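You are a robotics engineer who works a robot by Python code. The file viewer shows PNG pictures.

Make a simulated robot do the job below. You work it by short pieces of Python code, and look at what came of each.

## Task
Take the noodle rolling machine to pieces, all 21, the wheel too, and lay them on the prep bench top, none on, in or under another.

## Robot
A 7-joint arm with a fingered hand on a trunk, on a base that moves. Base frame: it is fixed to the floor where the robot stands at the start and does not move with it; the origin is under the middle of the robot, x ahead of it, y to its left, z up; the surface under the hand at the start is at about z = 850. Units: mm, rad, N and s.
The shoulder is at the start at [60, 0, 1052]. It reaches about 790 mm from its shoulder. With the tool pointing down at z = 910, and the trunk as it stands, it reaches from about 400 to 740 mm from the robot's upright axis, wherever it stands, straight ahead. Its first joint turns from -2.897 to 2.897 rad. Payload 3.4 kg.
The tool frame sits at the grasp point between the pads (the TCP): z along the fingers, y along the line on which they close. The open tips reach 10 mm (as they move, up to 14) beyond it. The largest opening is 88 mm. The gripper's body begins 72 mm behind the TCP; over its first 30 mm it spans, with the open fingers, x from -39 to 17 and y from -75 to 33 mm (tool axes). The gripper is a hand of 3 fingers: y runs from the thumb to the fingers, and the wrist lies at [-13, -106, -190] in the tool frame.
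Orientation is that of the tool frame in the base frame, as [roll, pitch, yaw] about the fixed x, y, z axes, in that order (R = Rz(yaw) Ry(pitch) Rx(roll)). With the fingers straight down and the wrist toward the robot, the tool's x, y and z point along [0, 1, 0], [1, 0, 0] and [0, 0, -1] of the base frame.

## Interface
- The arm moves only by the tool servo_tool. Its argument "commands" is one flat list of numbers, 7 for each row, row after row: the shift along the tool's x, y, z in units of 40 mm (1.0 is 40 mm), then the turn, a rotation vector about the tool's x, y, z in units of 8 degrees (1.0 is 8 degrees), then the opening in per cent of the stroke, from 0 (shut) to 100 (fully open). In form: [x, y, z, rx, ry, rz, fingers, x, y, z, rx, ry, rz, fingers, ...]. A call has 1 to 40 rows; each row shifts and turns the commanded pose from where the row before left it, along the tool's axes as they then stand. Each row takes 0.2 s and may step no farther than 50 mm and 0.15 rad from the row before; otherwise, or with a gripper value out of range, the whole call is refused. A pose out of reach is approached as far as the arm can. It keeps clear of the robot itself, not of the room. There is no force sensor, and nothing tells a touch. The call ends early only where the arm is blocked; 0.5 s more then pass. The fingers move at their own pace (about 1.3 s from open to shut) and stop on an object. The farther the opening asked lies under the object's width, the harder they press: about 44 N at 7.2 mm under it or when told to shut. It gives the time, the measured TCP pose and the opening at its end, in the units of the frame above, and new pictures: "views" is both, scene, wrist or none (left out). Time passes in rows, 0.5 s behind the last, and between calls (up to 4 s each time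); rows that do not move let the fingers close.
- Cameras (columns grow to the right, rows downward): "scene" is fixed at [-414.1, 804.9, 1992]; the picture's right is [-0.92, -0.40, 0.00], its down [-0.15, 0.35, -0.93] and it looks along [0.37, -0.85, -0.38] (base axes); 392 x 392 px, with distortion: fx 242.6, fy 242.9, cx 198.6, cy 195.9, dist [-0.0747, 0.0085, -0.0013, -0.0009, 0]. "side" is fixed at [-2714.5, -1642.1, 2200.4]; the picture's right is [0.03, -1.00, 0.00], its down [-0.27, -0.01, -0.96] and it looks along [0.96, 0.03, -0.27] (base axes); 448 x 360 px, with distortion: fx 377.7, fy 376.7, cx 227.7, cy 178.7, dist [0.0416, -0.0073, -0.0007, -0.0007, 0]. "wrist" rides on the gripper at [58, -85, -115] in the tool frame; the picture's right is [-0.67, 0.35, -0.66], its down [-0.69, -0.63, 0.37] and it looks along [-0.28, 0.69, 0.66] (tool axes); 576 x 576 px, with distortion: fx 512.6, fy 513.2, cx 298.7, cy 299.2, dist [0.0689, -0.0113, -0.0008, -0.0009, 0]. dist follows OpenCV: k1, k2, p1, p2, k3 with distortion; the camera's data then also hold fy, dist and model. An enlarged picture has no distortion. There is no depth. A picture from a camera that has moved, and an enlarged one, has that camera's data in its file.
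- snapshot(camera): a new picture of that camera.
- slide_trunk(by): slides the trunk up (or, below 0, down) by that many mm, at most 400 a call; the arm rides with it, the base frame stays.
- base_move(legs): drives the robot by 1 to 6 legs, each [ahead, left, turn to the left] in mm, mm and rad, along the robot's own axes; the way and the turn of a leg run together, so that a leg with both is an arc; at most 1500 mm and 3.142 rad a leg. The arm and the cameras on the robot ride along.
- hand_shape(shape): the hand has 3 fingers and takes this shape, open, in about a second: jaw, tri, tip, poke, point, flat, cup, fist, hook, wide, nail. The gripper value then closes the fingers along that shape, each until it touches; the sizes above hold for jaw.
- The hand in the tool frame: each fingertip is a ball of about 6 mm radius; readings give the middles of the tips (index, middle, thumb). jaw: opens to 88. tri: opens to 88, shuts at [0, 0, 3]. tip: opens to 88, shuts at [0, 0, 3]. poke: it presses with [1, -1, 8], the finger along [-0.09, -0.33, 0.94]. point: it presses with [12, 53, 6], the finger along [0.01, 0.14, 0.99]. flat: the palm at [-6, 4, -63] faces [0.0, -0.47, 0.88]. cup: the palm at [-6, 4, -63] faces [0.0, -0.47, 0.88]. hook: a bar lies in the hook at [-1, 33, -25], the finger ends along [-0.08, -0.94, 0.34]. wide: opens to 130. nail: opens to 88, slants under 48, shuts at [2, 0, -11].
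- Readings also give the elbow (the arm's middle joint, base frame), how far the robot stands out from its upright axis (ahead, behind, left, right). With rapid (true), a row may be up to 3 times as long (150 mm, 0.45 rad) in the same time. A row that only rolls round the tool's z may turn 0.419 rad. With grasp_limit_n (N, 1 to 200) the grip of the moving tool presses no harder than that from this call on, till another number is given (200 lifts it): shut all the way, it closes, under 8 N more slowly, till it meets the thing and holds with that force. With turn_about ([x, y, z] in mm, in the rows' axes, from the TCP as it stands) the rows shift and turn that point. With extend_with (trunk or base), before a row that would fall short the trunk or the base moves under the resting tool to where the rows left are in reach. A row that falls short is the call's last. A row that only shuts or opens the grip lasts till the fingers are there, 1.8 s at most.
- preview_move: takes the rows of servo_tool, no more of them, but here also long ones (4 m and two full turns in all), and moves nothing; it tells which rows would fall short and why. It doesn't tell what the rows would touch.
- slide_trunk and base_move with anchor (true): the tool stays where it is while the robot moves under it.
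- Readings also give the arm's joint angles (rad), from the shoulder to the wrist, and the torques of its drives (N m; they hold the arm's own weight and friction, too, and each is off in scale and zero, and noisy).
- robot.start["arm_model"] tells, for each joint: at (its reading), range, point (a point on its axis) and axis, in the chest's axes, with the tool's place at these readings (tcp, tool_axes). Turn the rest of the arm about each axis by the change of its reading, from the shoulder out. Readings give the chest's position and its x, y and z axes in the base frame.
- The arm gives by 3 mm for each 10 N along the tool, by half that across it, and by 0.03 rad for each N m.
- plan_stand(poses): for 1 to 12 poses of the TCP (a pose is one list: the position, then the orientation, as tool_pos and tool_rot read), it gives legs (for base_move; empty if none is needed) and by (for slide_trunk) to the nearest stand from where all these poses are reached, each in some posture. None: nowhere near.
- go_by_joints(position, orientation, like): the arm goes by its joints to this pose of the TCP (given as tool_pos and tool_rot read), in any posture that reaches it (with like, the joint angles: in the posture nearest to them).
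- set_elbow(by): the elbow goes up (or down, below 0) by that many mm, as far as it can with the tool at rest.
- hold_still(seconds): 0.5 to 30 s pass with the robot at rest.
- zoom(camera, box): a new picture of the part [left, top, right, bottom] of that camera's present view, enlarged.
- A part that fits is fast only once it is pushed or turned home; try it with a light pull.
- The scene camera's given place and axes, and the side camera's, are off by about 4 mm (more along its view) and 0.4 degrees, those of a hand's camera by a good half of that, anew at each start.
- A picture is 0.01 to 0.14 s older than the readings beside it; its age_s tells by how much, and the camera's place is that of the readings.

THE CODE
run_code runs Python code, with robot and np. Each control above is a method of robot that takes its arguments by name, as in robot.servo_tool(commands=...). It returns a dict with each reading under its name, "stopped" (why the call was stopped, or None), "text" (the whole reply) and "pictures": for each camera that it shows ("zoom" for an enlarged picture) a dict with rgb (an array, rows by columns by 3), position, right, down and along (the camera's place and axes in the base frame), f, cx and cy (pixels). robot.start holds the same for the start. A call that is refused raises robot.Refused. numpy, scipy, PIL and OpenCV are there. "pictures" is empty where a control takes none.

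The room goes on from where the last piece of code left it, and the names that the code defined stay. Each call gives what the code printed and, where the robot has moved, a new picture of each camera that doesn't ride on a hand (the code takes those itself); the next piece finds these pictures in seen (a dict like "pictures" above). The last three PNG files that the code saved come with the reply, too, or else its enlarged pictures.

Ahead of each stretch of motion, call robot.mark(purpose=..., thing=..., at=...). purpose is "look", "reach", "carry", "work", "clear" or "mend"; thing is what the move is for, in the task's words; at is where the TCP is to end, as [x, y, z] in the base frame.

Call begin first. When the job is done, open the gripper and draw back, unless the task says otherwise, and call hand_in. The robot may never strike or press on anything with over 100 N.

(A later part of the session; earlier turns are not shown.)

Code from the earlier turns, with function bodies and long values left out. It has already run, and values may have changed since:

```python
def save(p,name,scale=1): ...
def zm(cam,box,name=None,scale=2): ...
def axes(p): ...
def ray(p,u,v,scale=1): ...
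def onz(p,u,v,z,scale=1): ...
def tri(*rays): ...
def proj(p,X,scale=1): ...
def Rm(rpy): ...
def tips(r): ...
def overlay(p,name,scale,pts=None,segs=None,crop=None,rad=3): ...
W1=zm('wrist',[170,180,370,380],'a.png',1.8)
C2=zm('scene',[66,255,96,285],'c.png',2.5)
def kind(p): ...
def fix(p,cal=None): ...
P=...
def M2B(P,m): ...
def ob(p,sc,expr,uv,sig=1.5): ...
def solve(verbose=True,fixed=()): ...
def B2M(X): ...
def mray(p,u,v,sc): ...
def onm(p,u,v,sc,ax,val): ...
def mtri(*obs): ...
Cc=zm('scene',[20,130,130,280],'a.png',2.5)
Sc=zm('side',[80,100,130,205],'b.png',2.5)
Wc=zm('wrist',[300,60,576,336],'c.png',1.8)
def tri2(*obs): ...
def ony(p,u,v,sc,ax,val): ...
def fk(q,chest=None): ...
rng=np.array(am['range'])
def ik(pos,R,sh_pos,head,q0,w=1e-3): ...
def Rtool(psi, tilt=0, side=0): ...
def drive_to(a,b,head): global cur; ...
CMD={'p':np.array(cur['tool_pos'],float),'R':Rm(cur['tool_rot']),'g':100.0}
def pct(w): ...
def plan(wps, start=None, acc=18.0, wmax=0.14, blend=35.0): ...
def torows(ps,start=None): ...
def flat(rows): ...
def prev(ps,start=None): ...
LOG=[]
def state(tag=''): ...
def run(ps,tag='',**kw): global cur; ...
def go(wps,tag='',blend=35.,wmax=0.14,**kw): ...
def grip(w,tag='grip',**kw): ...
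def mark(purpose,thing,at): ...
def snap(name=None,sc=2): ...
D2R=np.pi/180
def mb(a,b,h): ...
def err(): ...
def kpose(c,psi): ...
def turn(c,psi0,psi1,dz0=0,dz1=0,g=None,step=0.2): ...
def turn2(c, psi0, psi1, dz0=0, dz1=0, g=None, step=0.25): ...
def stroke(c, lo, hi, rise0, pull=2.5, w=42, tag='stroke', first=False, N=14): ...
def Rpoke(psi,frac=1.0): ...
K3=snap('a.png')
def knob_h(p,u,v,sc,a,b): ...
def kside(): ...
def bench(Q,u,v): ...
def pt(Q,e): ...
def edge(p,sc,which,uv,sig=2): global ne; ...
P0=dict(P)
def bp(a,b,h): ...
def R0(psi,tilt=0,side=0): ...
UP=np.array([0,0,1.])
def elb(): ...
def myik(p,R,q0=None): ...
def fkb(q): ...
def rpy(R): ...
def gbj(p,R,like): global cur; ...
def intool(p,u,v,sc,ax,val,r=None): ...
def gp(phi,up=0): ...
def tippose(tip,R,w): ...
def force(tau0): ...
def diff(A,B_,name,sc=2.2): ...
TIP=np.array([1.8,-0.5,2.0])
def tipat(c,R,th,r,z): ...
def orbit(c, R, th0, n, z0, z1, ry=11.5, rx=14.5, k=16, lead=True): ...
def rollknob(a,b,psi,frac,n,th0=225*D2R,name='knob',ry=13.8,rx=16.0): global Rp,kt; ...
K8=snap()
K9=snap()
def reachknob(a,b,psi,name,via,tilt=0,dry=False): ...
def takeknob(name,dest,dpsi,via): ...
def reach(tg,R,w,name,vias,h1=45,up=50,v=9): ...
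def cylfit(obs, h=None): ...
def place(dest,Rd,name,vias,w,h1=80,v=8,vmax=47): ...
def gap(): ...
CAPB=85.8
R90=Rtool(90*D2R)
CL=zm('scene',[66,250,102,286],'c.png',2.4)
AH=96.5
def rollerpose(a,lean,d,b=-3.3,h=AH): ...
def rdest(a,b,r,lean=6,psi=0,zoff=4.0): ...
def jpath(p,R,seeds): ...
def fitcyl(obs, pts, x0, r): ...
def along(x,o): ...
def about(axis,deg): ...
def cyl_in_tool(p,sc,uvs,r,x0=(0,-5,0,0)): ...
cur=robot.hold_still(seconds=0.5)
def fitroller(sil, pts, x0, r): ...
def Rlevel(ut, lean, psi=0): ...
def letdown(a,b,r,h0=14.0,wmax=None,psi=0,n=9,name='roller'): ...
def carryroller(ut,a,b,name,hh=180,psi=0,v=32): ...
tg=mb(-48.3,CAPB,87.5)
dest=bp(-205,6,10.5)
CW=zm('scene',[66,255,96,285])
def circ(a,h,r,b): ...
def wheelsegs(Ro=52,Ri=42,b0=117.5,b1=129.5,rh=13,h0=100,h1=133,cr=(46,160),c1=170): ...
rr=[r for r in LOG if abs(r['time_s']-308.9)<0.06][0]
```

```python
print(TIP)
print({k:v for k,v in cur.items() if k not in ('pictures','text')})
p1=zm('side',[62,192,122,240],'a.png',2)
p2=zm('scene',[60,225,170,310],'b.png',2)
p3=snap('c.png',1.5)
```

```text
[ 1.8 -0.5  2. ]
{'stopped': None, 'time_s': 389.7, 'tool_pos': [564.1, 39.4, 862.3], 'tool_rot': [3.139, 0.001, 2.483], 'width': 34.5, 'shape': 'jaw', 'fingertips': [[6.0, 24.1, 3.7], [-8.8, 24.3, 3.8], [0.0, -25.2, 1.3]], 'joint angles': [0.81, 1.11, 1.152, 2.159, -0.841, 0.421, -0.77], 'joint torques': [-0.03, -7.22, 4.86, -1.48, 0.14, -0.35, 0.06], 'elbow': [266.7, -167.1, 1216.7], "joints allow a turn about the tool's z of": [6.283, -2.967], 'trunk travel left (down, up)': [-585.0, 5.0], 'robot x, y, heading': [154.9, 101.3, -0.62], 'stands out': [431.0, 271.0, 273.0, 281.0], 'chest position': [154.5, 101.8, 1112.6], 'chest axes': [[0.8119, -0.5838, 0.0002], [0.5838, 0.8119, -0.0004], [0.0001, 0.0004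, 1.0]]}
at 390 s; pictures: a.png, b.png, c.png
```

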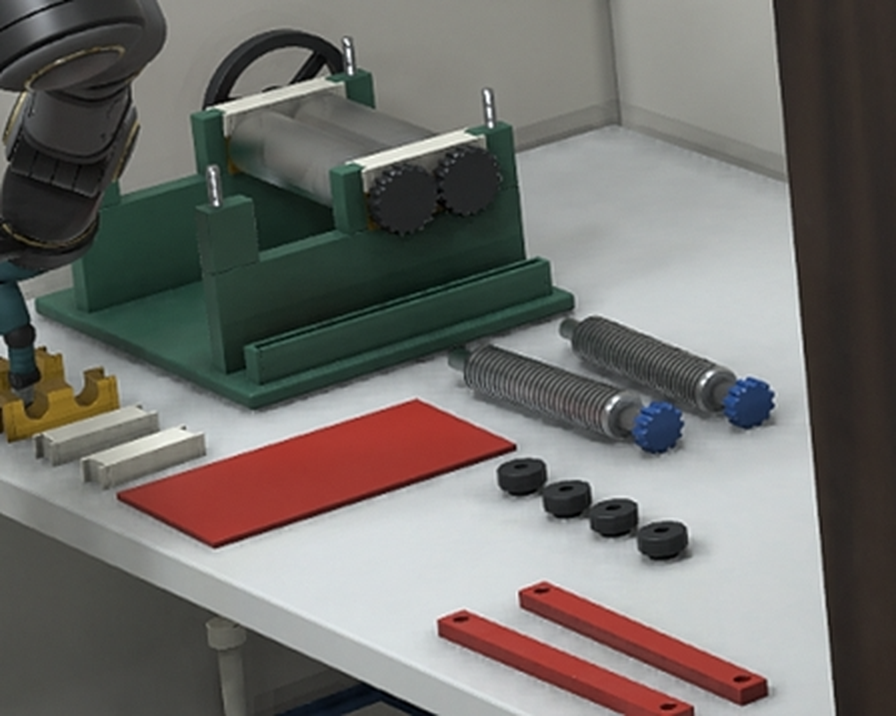

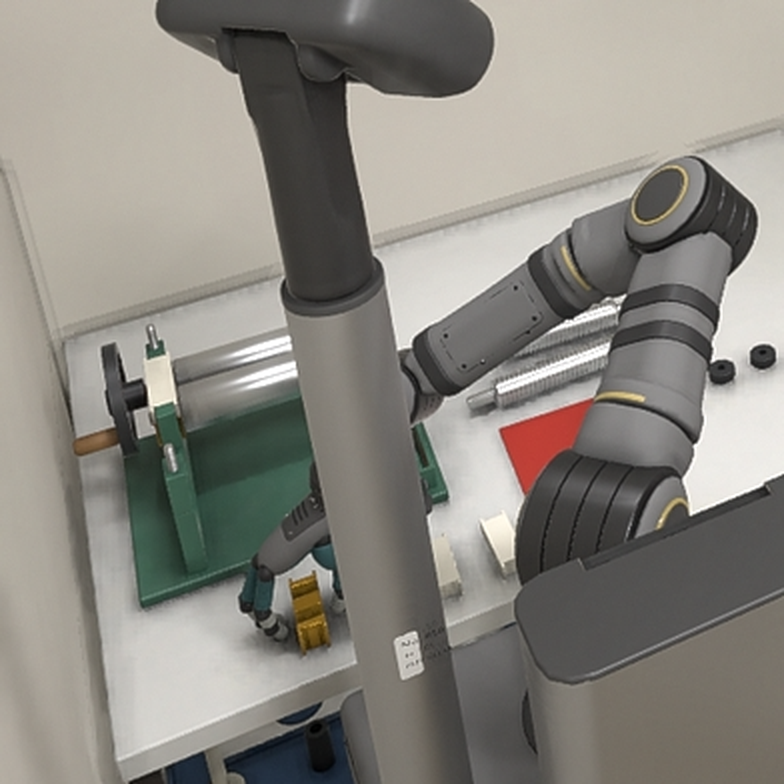

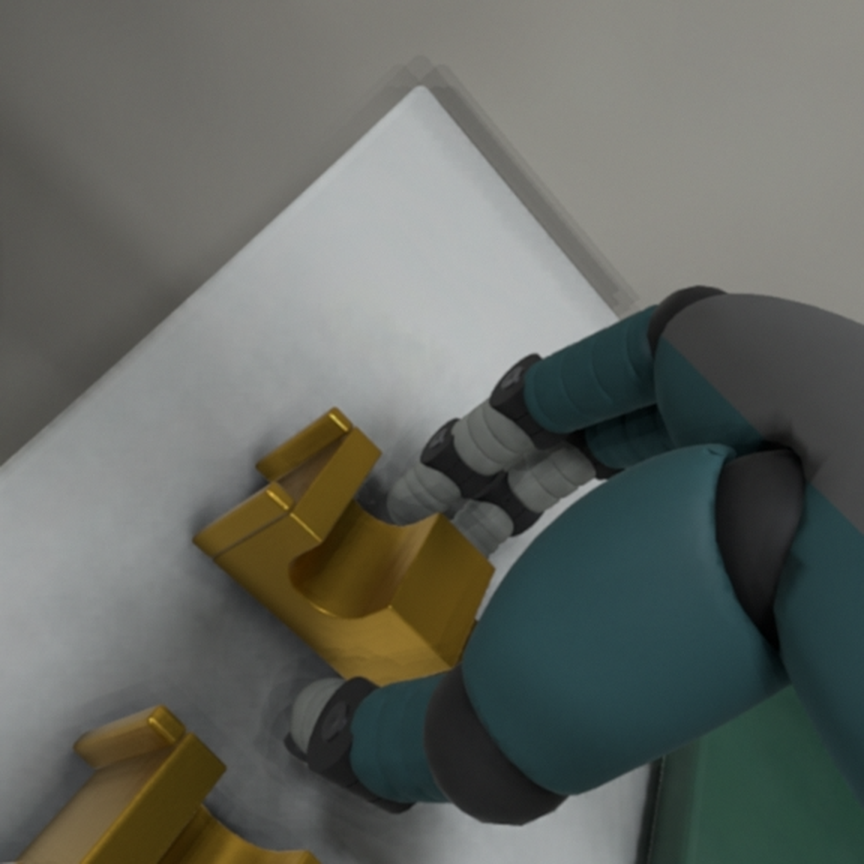

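```python
print(R90.round(3), P, P0)
hov=mb(41,-CAPB,168)
ps=plan([(CMD['p']+UP*55,None,None,40),(mb(-190,0,150),None,None,47),(mb(-120,-30,200),None,None,47),(mb(0,-75,200),R90,None,47),(hov,R90,45,40)],blend=50)
print(len(ps),prev(ps))
for b in (-CAPB,CAPB):
  for side in (0,10,-10,20,-20):
    q,e=myik(mb(41,b,117),Rtool(np.pi/2,0,side*D2R),cur['joint angles']); pp,RR,J=fkb(q)
    print(b,side,np.round(q,2).tolist(),round(e,1),'wrist',B2M(J[5]),'elbow',B2M(J[3]))
print(rng)
```

```text
[[-0.8  0.6  0. ]
 [ 0.6  0.8  0. ]
 [ 0.   0.  -1. ]] {'x0': np.float64(721.4923731394438), 'y0': np.float64(-91.04270623321719), 'yaw': np.float64(-0.6562833515320219), 'z0': np.float64(854.0365201341218), 'LA': np.float64(97.31361691183074), 'LB': np.float64(85.75256140741679), 'hk': np.float64(147.52057576456264), 'hb0': np.float64(120.17848312353622), 'hb1': np.float64(130.9330653110095), 'LE': np.float64(107.7785608426845), 'wb': np.float64(8.674545769764096), 'hbase': np.float64(10.746014522043053), 'baF': np.float64(-116.49533965172543), 'baB': np.float64(114.32282133437126), 'bbL': np.float64(134.48433856303825), 'bbR': np.float64(-135.89560591331332), 'gb': np.float64(-126.47870330055459), 'gaF': np.float64(-99.77007196514353), 'gaB': np.float64(98.67729277163986), 'gh': np.float64(127.58347936763168), 'hs': np.float64(78.25887017871382), 'gt': np.float64(4.524034465642828), 't1': np.float64(-41.14063364856899), 't2': np.float64(-36.82713925635924), 't3': np.float64(-7.593461038684014e-15), 't4': np.float64(-55.580751785708806), 't5': np.float64(89.92894828268354), 't6': np.float64(90.69103919160253), 't7': np.float64(73.63402285622332), 't8': np.float64(29.736265877843532), 'zb': np.float64(849.4658324789063), 'byaw': np.float64(-0.631573789009958), 'uF': np.float64(366.5367245729523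), 'uB': np.float64(989.7406121937213), 'vL': np.float64(523.3522334504249), 'vR': np.float64(-448.927516781176), 'e1': np.float64(218.9368074506759), 'e2': np.float64(465.411562120571), 'e3': np.float64(854.8539702673454), 'e4': np.float64(527.017272751186), 'e5': np.float64(146.38782488683978), 'e6': np.float64(434.802505631769), 'e7': np.float64(639.9328601857511), 'e8': np.float64(928.114759609685), 'e9': np.float64(840.9353730663576), 'e10': np.float64(481.5903744854903), 'e11': np.float64(259.2735932260429)} {'x0': np.float64(721.4923731394438), 'y0': np.float64(-91.04270623321719), 'yaw': np.float64(-0.6562833515320219), 'z0': np.float64(854.0365201341218), 'LA': np.float64(97.31361691183074), 'LB': np.float64(85.75256140741679), 'hk': np.float64(147.52057576456264), 'hb0': np.float64(120.17848312353622), 'hb1': np.float64(130.9330653110095), 'LE': np.float64(107.7785608426845), 'wb': np.float64(8.674545769764096), 'hbase': np.float64(10.746014522043053), 'baF': np.float64(-116.49533965172543), 'baB': np.float64(114.32282133437126), 'bbL': np.float64(134.48433856303825), 'bbR': np.float64(-135.89560591331332), 'gb': np.float64(-126.47870330055459), 'gaF': np.float64(-99.77007196514353), 'gaB': np.float64(98.67729277163986), 'gh': np.float64(127.58347936763168), 'hs': np.float64(78.25887017871382), 'gt': np.float64(4.524034465642828), 't1': np.float64(-41.14063364856899), 't2': np.float64(-36.82713925635924), 't3': np.float64(-7.593461038684014e-15), 't4': np.float64(-55.580751785708806), 't5': np.float64(89.92894828268354), 't6': np.float64(90.69103919160253), 't7': np.float64(73.63402285622332), 't8': np.float64(29.736265877843532), 'zb': np.float64(849.4658324789063), 'byaw': np.float64(-0.631573789009958), 'uF': np.float64(366.5367245729523), 'uB': np.float64(989.7406121937213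), 'vL': np.float64(523.3522334504249), 'vR': np.float64(-448.927516781176), 'e1': np.float64(218.9368074506759), 'e2': np.float64(465.411562120571), 'e3': np.float64(854.8539702673454), 'e4': np.float64(527.017272751186), 'e5': np.float64(146.38782488683978), 'e6': np.float64(434.802505631769), 'e7': np.float64(639.9328601857511), 'e8': np.float64(928.114759609685), 'e9': np.float64(840.9353730663576), 'e10': np.float64(481.5903744854903), 'e11': np.float64(259.2735932260429)}
12 every row is in reach
fingertips at the last pose, as now bent (base frame): [[712.0, -162.0, 1019.0], [724.0, -171.0, 1019.0], [687.0, -204.0, 1021.0]]
-85.8 0 [0.39, 1.4, 1.35, 0.67, -0.67, 1.4, -1.33] 0.0 wrist [  53.7 -191.7  306.9] elbow [-253.1 -250.3  296.7]
-85.8 10 [0.27, 1.43, 1.31, 0.44, -0.61, 1.6, -1.3] 19.2 wrist [  64.3 -191.3  300.7] elbow [-246.5 -219.3  286. ]
-85.8 -10 [0.6, 1.35, 1.38, 1.05, -0.73, 1.13, -1.31] 0.1 wrist [  20.4 -191.7  306.2] elbow [-272.7 -299.9  310.7]
-85.8 20 [0.27, 1.44, 1.3, 0.45, -0.56, 1.7, -1.19] 48.2 wrist [  64.7 -190.5  291.7] elbow [-246.2 -219.7  282.3]
-85.8 -20 [0.74, 1.32, 1.4, 1.31, -0.81, 0.9, -1.31] 0.1 wrist [ -12.1 -191.7  299.7] elbow [-291.4 -330.5  318.2]
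85.8 0 [-0.07, 1.44, 1.3, 0.36, -0.68, 1.33, -1.18] 14.7 wrist [ 41.  -24.1 304.2] elbow [-252.  -130.7  284.3]
85.8 10 [-0.06, 1.45, 1.3, 0.36, -0.62, 1.45, -1.1] 44.2 wrist [ 44.  -32.3 296.6] elbow [-250.8 -134.5  280.9]
85.8 -10 [0.12, 1.36, 1.3, 0.76, -0.75, 1.05, -1.12] 0.1 wrist [ 20.4 -20.2 306.2] elbow [-247.8 -180.4  304. ]
85.8 20 [-0.04, 1.47, 1.3, 0.36, -0.56, 1.55, -1.02] 71.5 wrist [ 46.5 -39.4 287.8] elbow [-249.8 -137.9  276.8]
85.8 -20 [0.27, 1.28, 1.27, 1.09, -0.85, 0.79, -1.05] 0.0 wrist [-12.1 -20.1 299.7] elbow [-252.9 -217.8  323. ]
[[-2.9  2.9]
 [-1.5  2.1]
 [-2.6  2.6]
 [ 0.   2.6]
 [-2.9  2.9]
 [-2.   2. ]
 [-3.   3. ]]
at 390 s; pictures: scene, side
```

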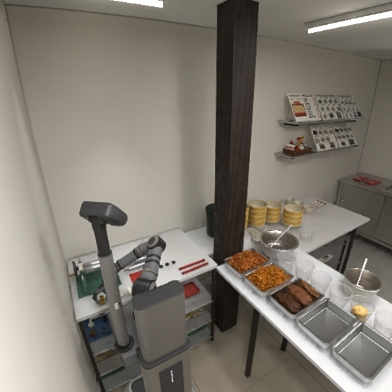

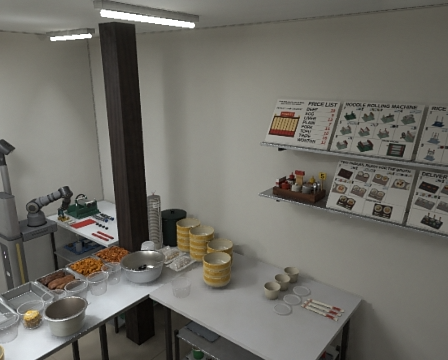

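```python
p1=zm('side',[325,98,425,162],'a.png',2.4)
p2=zm('side',[330,108,378,150],'b.png',2.2)
p3=zm('side',[370,110,418,156],'c.png',2.2)
```

```text
at 390 s; pictures: a.png, b.png, c.png
```

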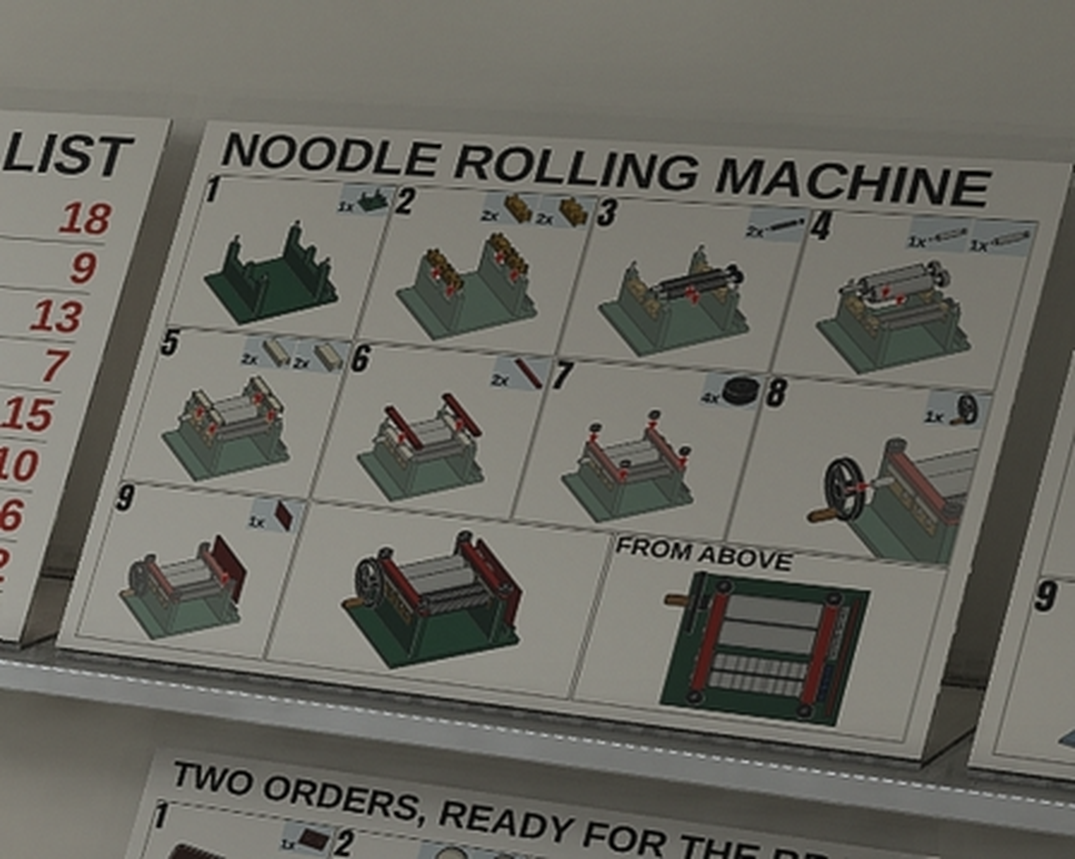

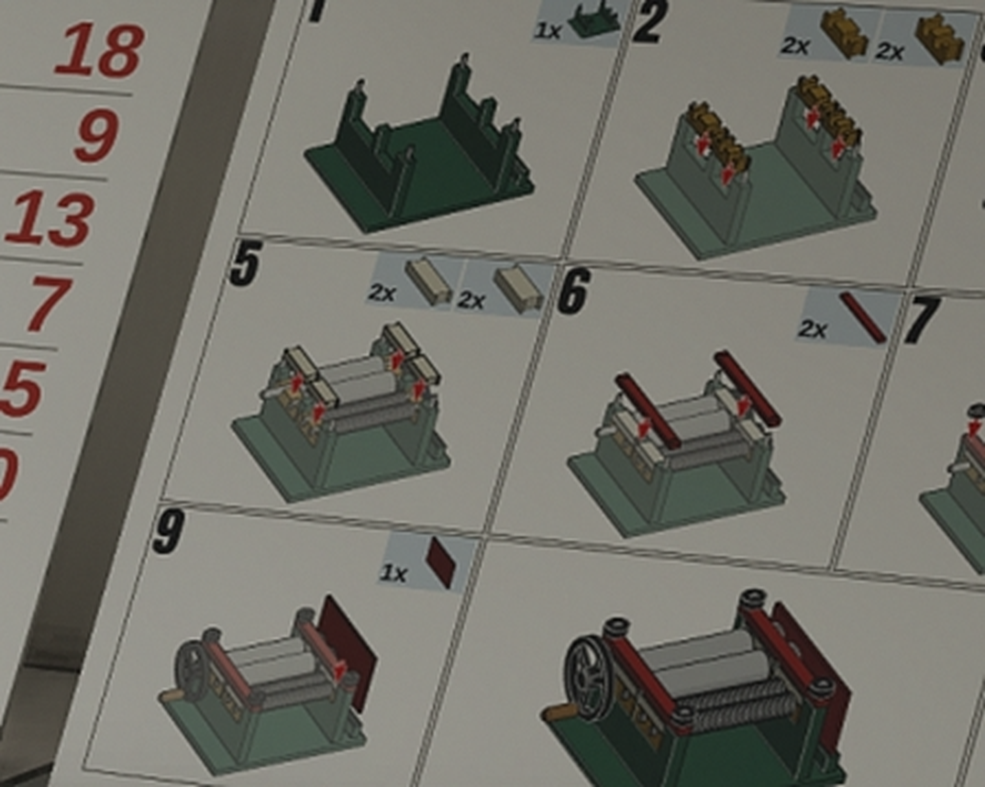

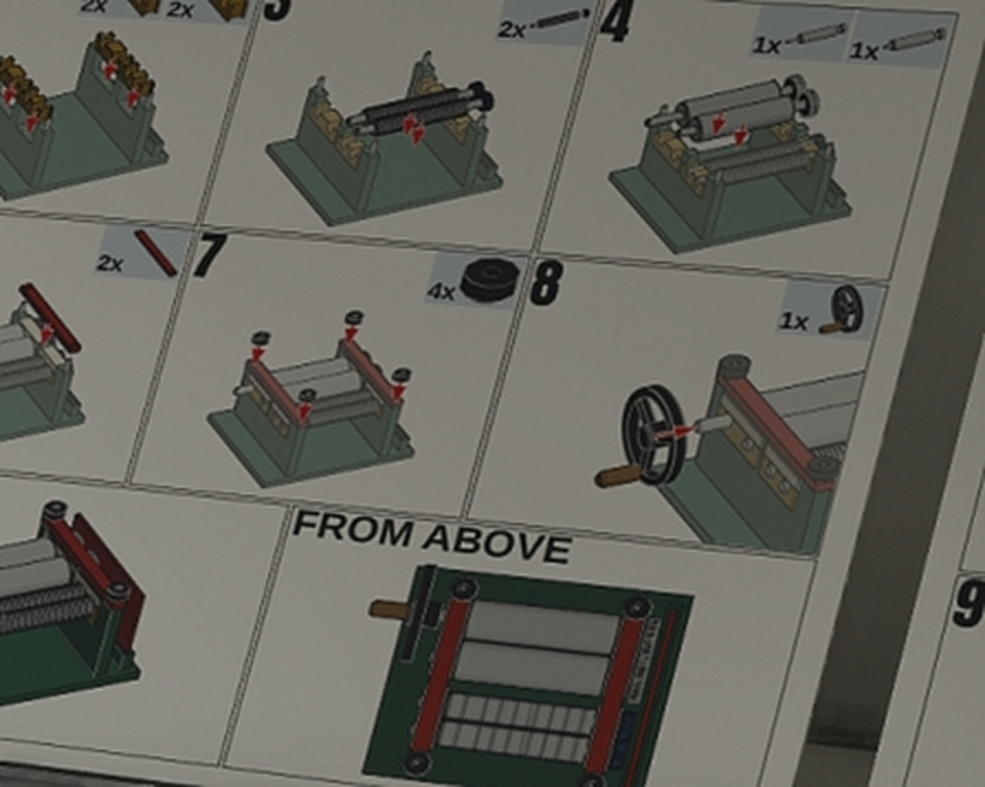

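```python
mark('reach','back-right bearing cap',mb(41,-CAPB,117))
run(ps,'hover')
cur=robot.hand_shape(shape='tip'); CMD['g']=100
state('tip'); print(cur['fingertips'])
p=snap('a.png',1.6)
p1=zm('side',[62,180,104,217],'b.png',2)
```

```text
hover t 392.7 M [ 41.9 -85.1 169.2] err [0.9 0.7 1.2] rot mrad [3.6 3.  0.7] w 43.3 stop None q [0.31, 1.32, 1.34, 0.51, -0.62, 1.52, -1.33] tau [-0.55, -13.49, 2.85, -2.12, 0.34, -0.21, 0.05]
tip t 393.6 M [ 42.1 -84.9 169.2] err [1.1 0.9 1.2] rot mrad [ 4.6 -1.  -0.3] w 78.5 stop None q [0.31, 1.32, 1.34, 0.51, -0.62, 1.52, -1.32] tau [-0.08, -13.76, 3.12, -1.87, 0.43, -0.12, 0.06]
[[0.2, 50.3, 2.2], [-8.1, -2.8, -35.9], [0.1, -50.1, 1.6]]
at 394 s; pictures: scene, side, a.png, b.png
```

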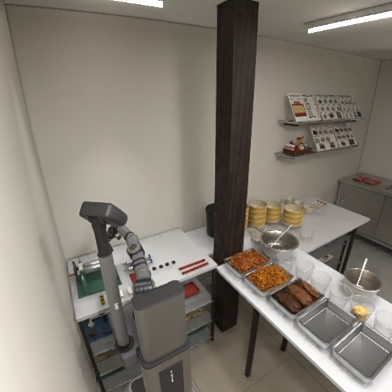

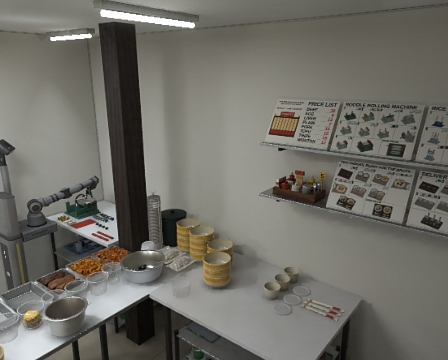

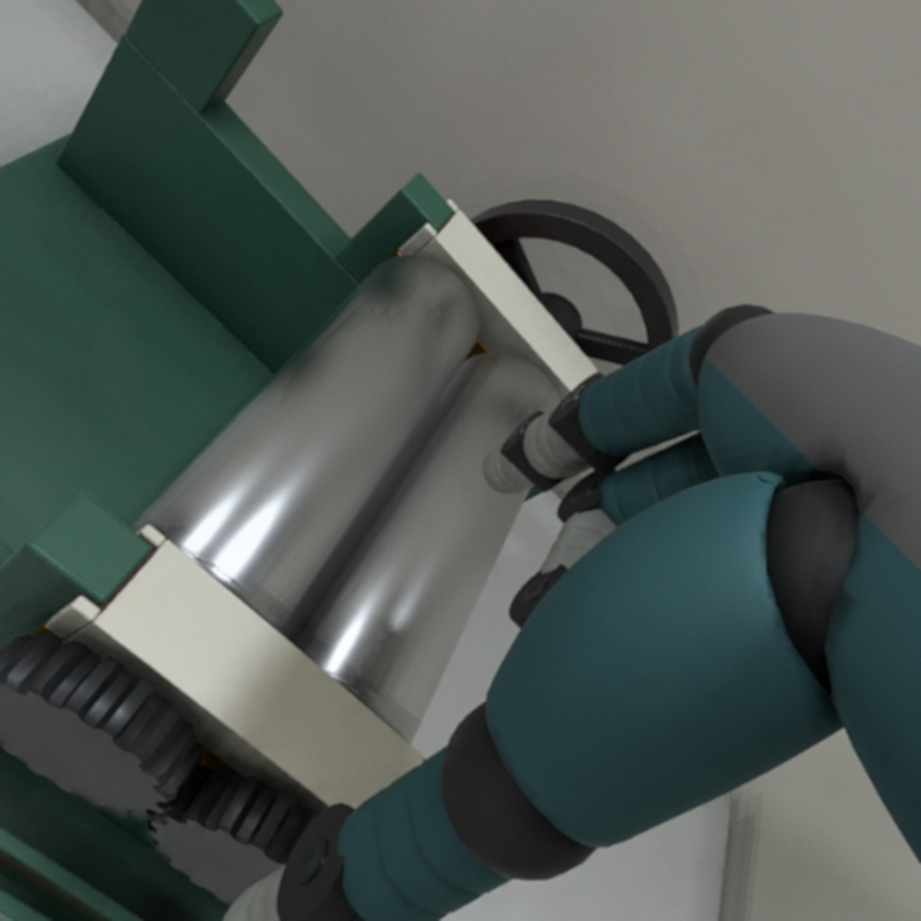

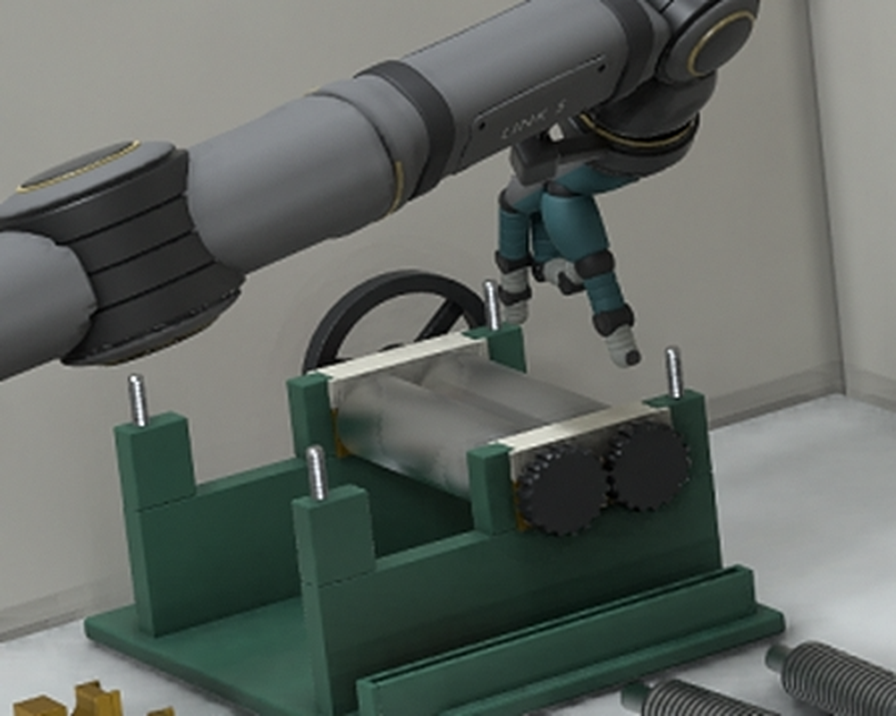

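```python
segs=[[mb(1,-97.5,120),mb(81,-97.5,120),mb(81,-74,120),mb(1,-74,120),mb(1,-97.5,120)],[mb(41,-110,96.5),mb(41,73,96.5)],circ(17.5,AH,23.3,-110),circ(64,AH,23.3,-110),circ(17.5,AH,22.3,-73),circ(64,AH,22.3,-73),[mb(41,-97.5,120),mb(41,-74,120)],
 [mb(1,97.5,120),mb(81,97.5,120),mb(81,74,120),mb(1,74,120),mb(1,97.5,120)]]+wheelsegs(54,44,117,129)
overlay(fix(p),'a.png',1.8,pts=list(tips(cur)),segs=segs)
for uv in [(101,609),(168,539),(424,760),(326,805),(436,232),(457,211)]:
    print(uv,onm(p,uv[0],uv[1],1.6,2,120))
```

```text
(101, 609) [  3.2 -93.7 120. ]
(168, 539) [  3.7 -73.3 120. ]
(424, 760) [ 83.5 -73.9 120. ]
(326, 805) [ 65.8 -96.6 120. ]
(436, 232) [  2.6  79.2 120. ]
(457, 211) [  3.3  97.8 120. ]
at 394 s; pictures: a.png
```

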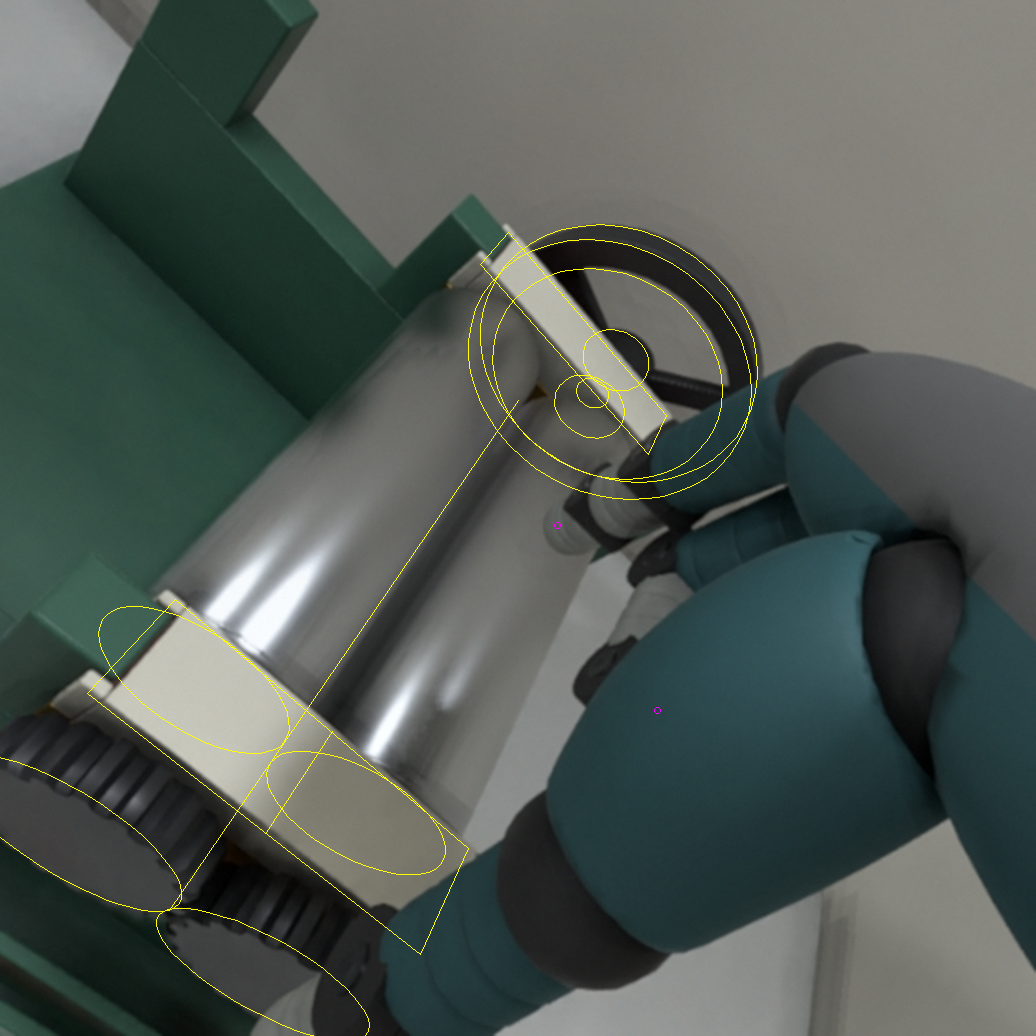

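```python
tg=mb(41.7,-CAPB,117.0)
ps=plan([(tg+UP*16,R90,34,11),(tg,R90,34,6)],blend=5)
print(len(ps)); run(ps,'down'); print(cur['fingertips'],B2M(tips(cur)))
grip(0,'pinch',grasp_limit_n=15); print(cur['fingertips'],B2M(tips(cur)))
p=snap('a.png',1.6)
p1=zm('side',[70,186,100,212],'b.png',2)
```

```text
7
down t 395.4 M [ 41.6 -84.9 119.4] err [-0.1  0.9  2.4] rot mrad [ 4.6 -1.  -0.3] w 31.1 stop None q [0.37, 1.38, 1.31, 0.64, -0.62, 1.4, -1.35] tau [0.15, -12.67, 3.1, -1.7, 0.32, -0.36, 0.0]
[[0.6, 21.8, 4.8], [-6.8, -3.3, -40.4], [-0.3, -23.3, 1.8]] [[  41.1  -63.1  114.7]
 [  48.4  -88.4  159.8]
 [  41.9 -108.2  117.5]]
pinch t 396.5 M [ 43.1 -84.4 118.4] err [1.4 1.4 1.4] rot mrad [ 4.6 -1.  -0.3] w 19.5 stop None q [0.37, 1.38, 1.31, 0.64, -0.62, 1.4, -1.35] tau [1.29, -13.73, 3.16, -2.24, -0.11, -0.4, -0.02]
[[0.0, 13.4, 2.6], [-6.9, -3.2, -42.4], [1.1, -18.0, 1.9]] [[  43.1  -70.9  115.8]
 [  50.   -87.8  160.8]
 [  42.  -102.3  116.4]]
at 397 s; pictures: scene, side, a.png, b.png
```

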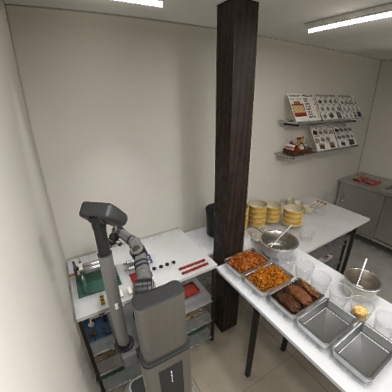

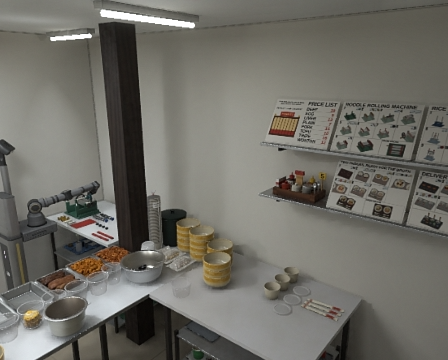

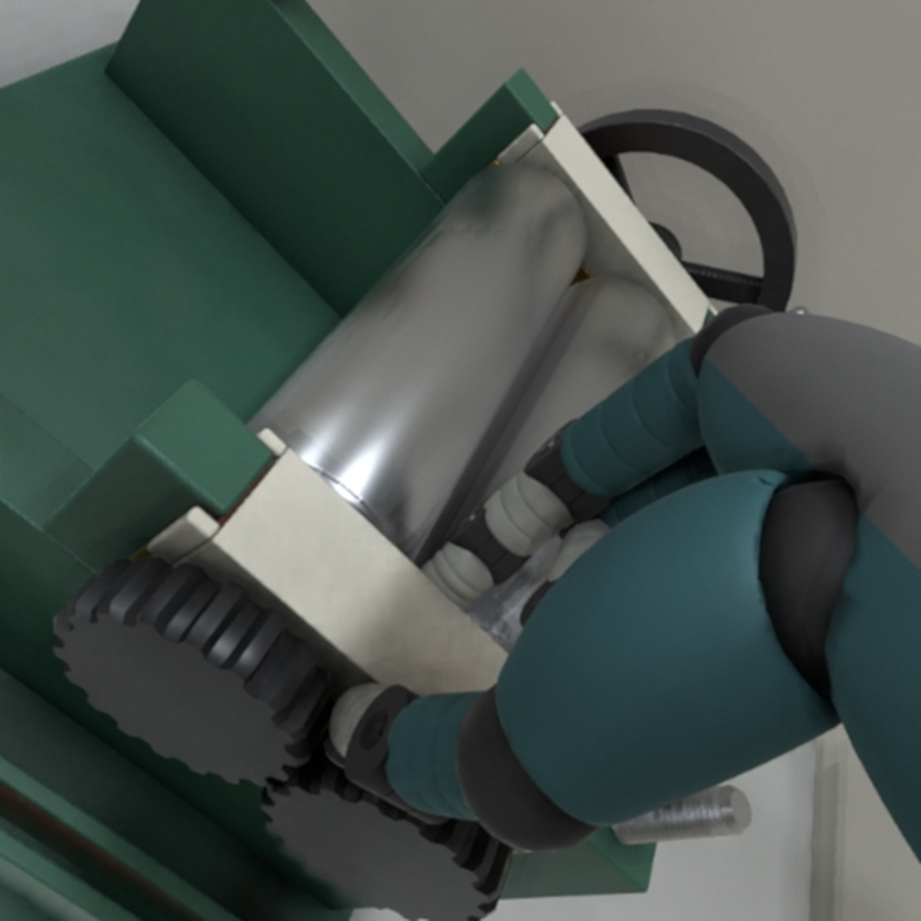

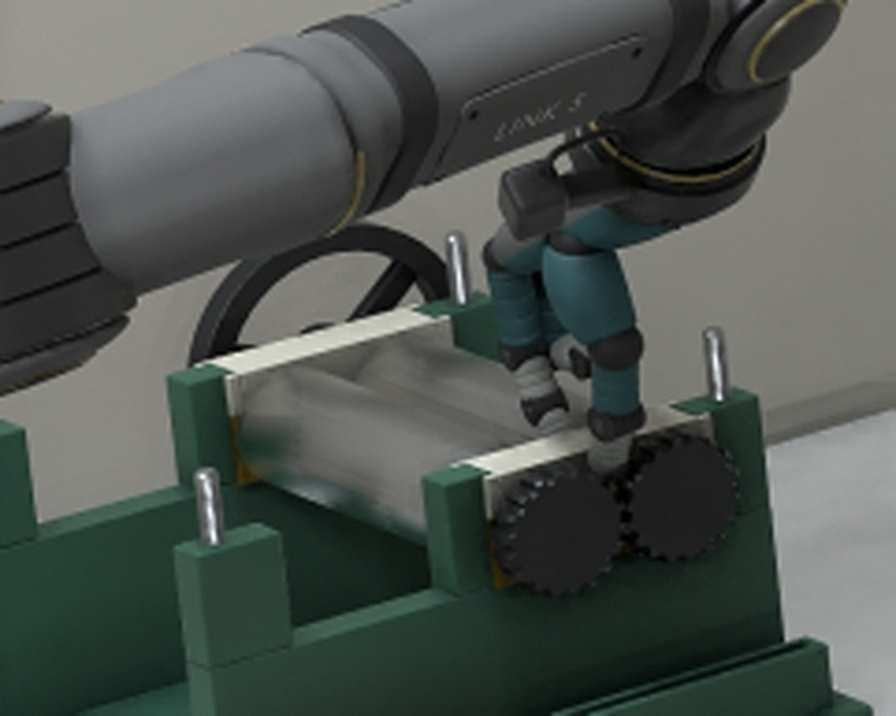

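```python
mark('carry','back-right bearing cap',bp(-205,60,14))
go([(CMD['p']+UP*36,None,None,9)],'lift'); print(cur['fingertips'],B2M(tips(cur)))
p=snap('a.png',1.6)
p1=zm('side',[70,182,100,208],'b.png',2)
```

```text
lift t 398.1 M [ 42.2 -85.7 154.2] err [0.5 0.1 1.2] rot mrad [ 2.6 -1.  -0.3] w 19.4 stop None q [0.33, 1.33, 1.31, 0.56, -0.6, 1.48, -1.34] tau [0.22, -14.34, 3.44, -1.77, 0.53, -0.12, 0.11]
[[0.7, 13.5, 2.5], [-7.2, -2.3, -48.6], [-0.2, -17.7, 2.2]] [[  41.5  -72.2  151.7]
 [  49.3  -88.2  202.8]
 [  42.4 -103.4  151.9]]
at 398 s; pictures: scene, side, a.png, b.png
```

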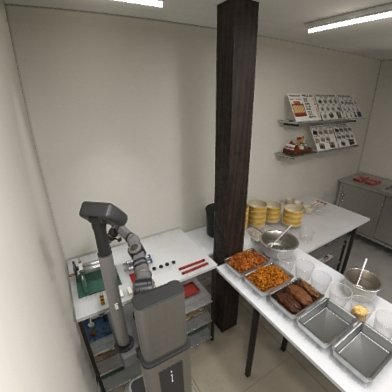

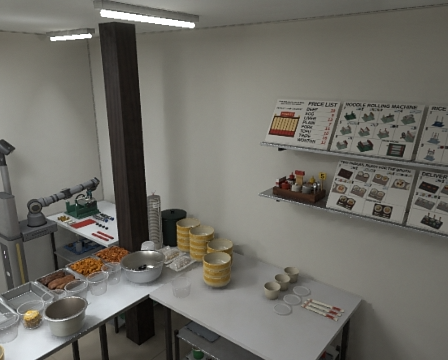

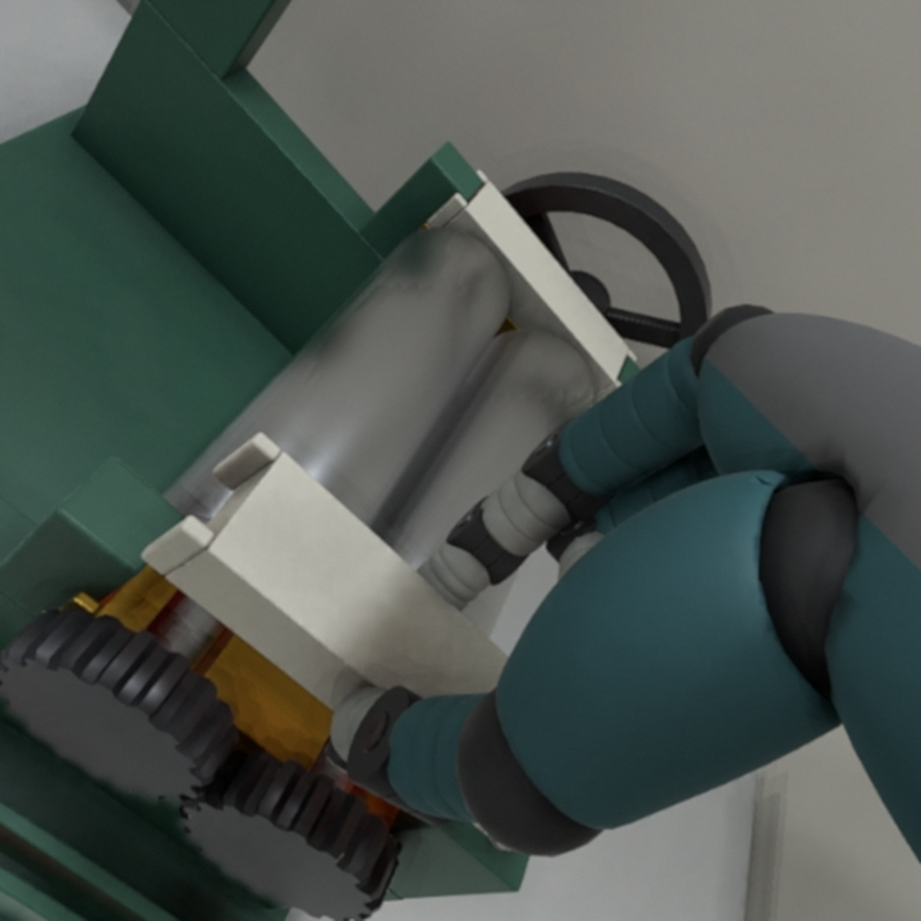

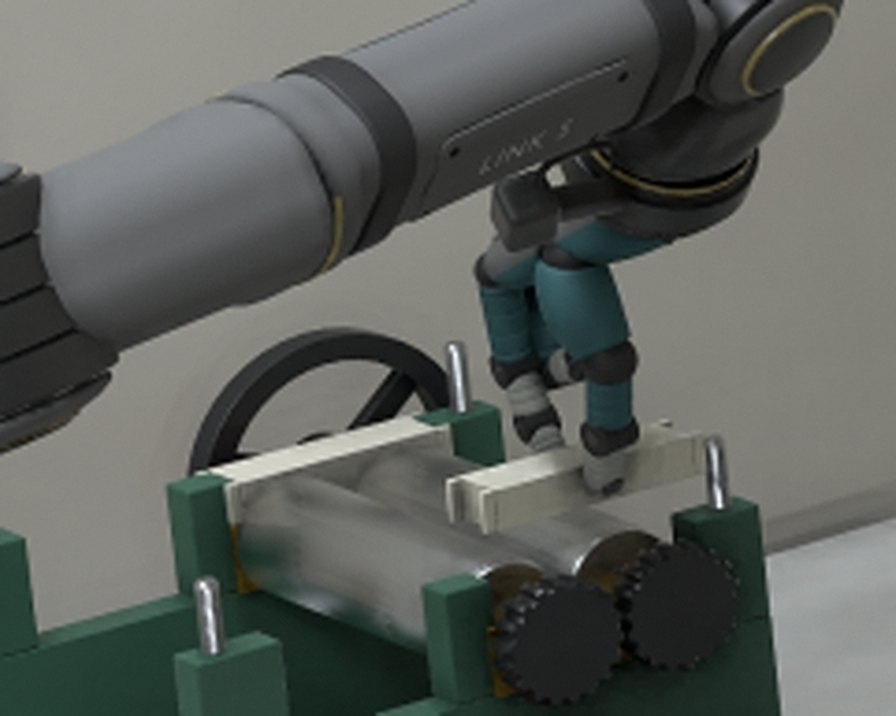

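```python
place(bp(-205,62,12.3),R90,'back-right bearing cap',[(mb(10,-55,178),None,None,40),(mb(-150,30,178),None,None,47)],None,h1=70)
p=snap('a.png',1.4)
p1=zm('scene',[72,276,116,320],'b.png',2)
```

```text
14 every row is in reach
place t 401.6 M [-205.8   64.     9.7] err [-0.8  2.   1.4] rot mrad [ 4.6 -1.  -0.3] w 17.8 stop None q [0.58, 1.07, 1.11, 2.08, -0.83, 0.36, -0.62] tau [0.08, -7.98, 3.49, -1.55, -0.07, -0.13, 0.04]
[[0.1, 12.8, 3.6], [-6.7, -1.7, -50.3], [2.1, -17.0, 1.9]]
at 402 s; pictures: scene, side, a.png, b.png
```

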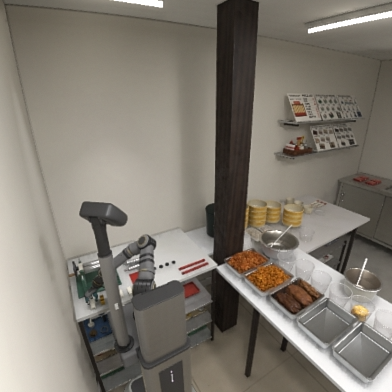

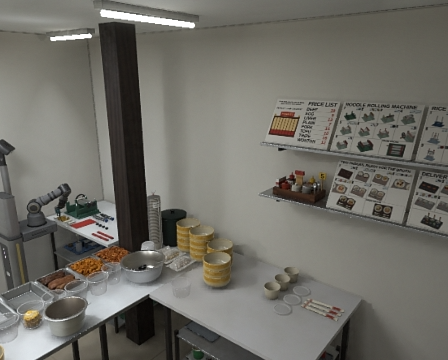

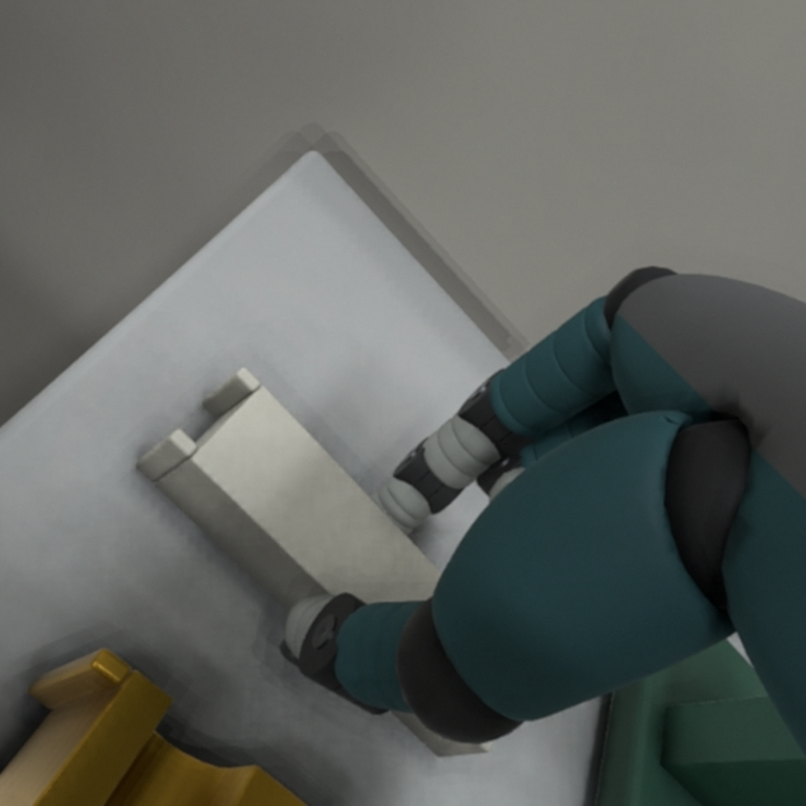

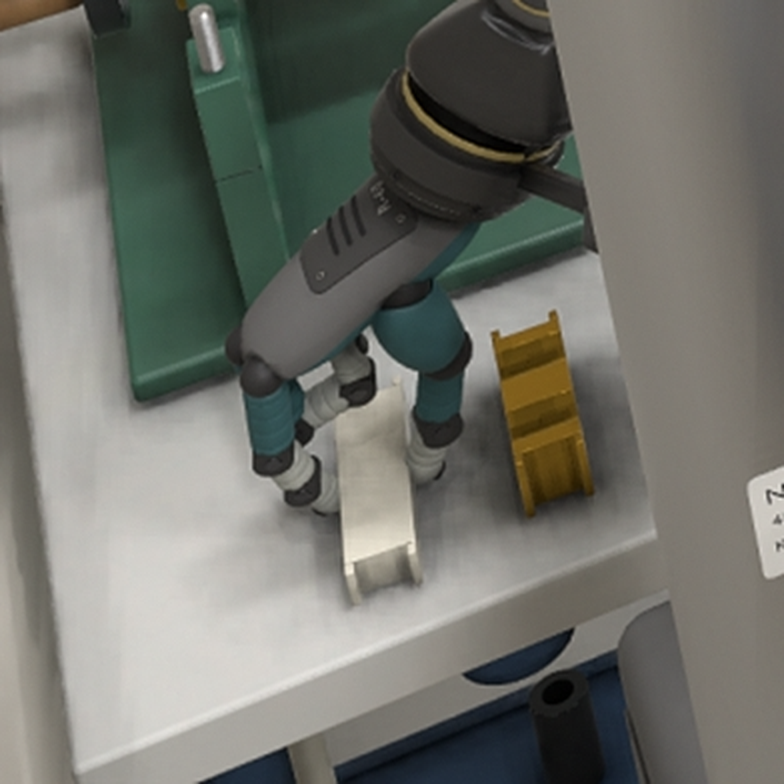

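```python
pz=zm('scene',[82,294,102,314],'b.png',2.5)
pw=snap('a.png',1.8)
print(pz['rgb'].shape, Rm(cur['tool_rot']).T@pz['along'])
R=Rm(cur['tool_rot']); T=np.array(cur['tool_pos'])
segs=[[T+R@np.array([0,y,z]) for z in (10,-90)] for y in (10,20,30,40)]+[[T+R@np.array([0,y,z]) for y in (-30,50)] for z in (0,-20,-40,-60)]
overlay(fix(pz),'b.png',2.5,pts=list(tips(cur)),segs=segs)
overlay(fix(pw),'a.png',1.8,pts=list(tips(cur)),segs=segs)
```

```text
(392, 392, 3) [-0.8 -0.5  0.4]
at 402 s; pictures: b.png, a.png
```

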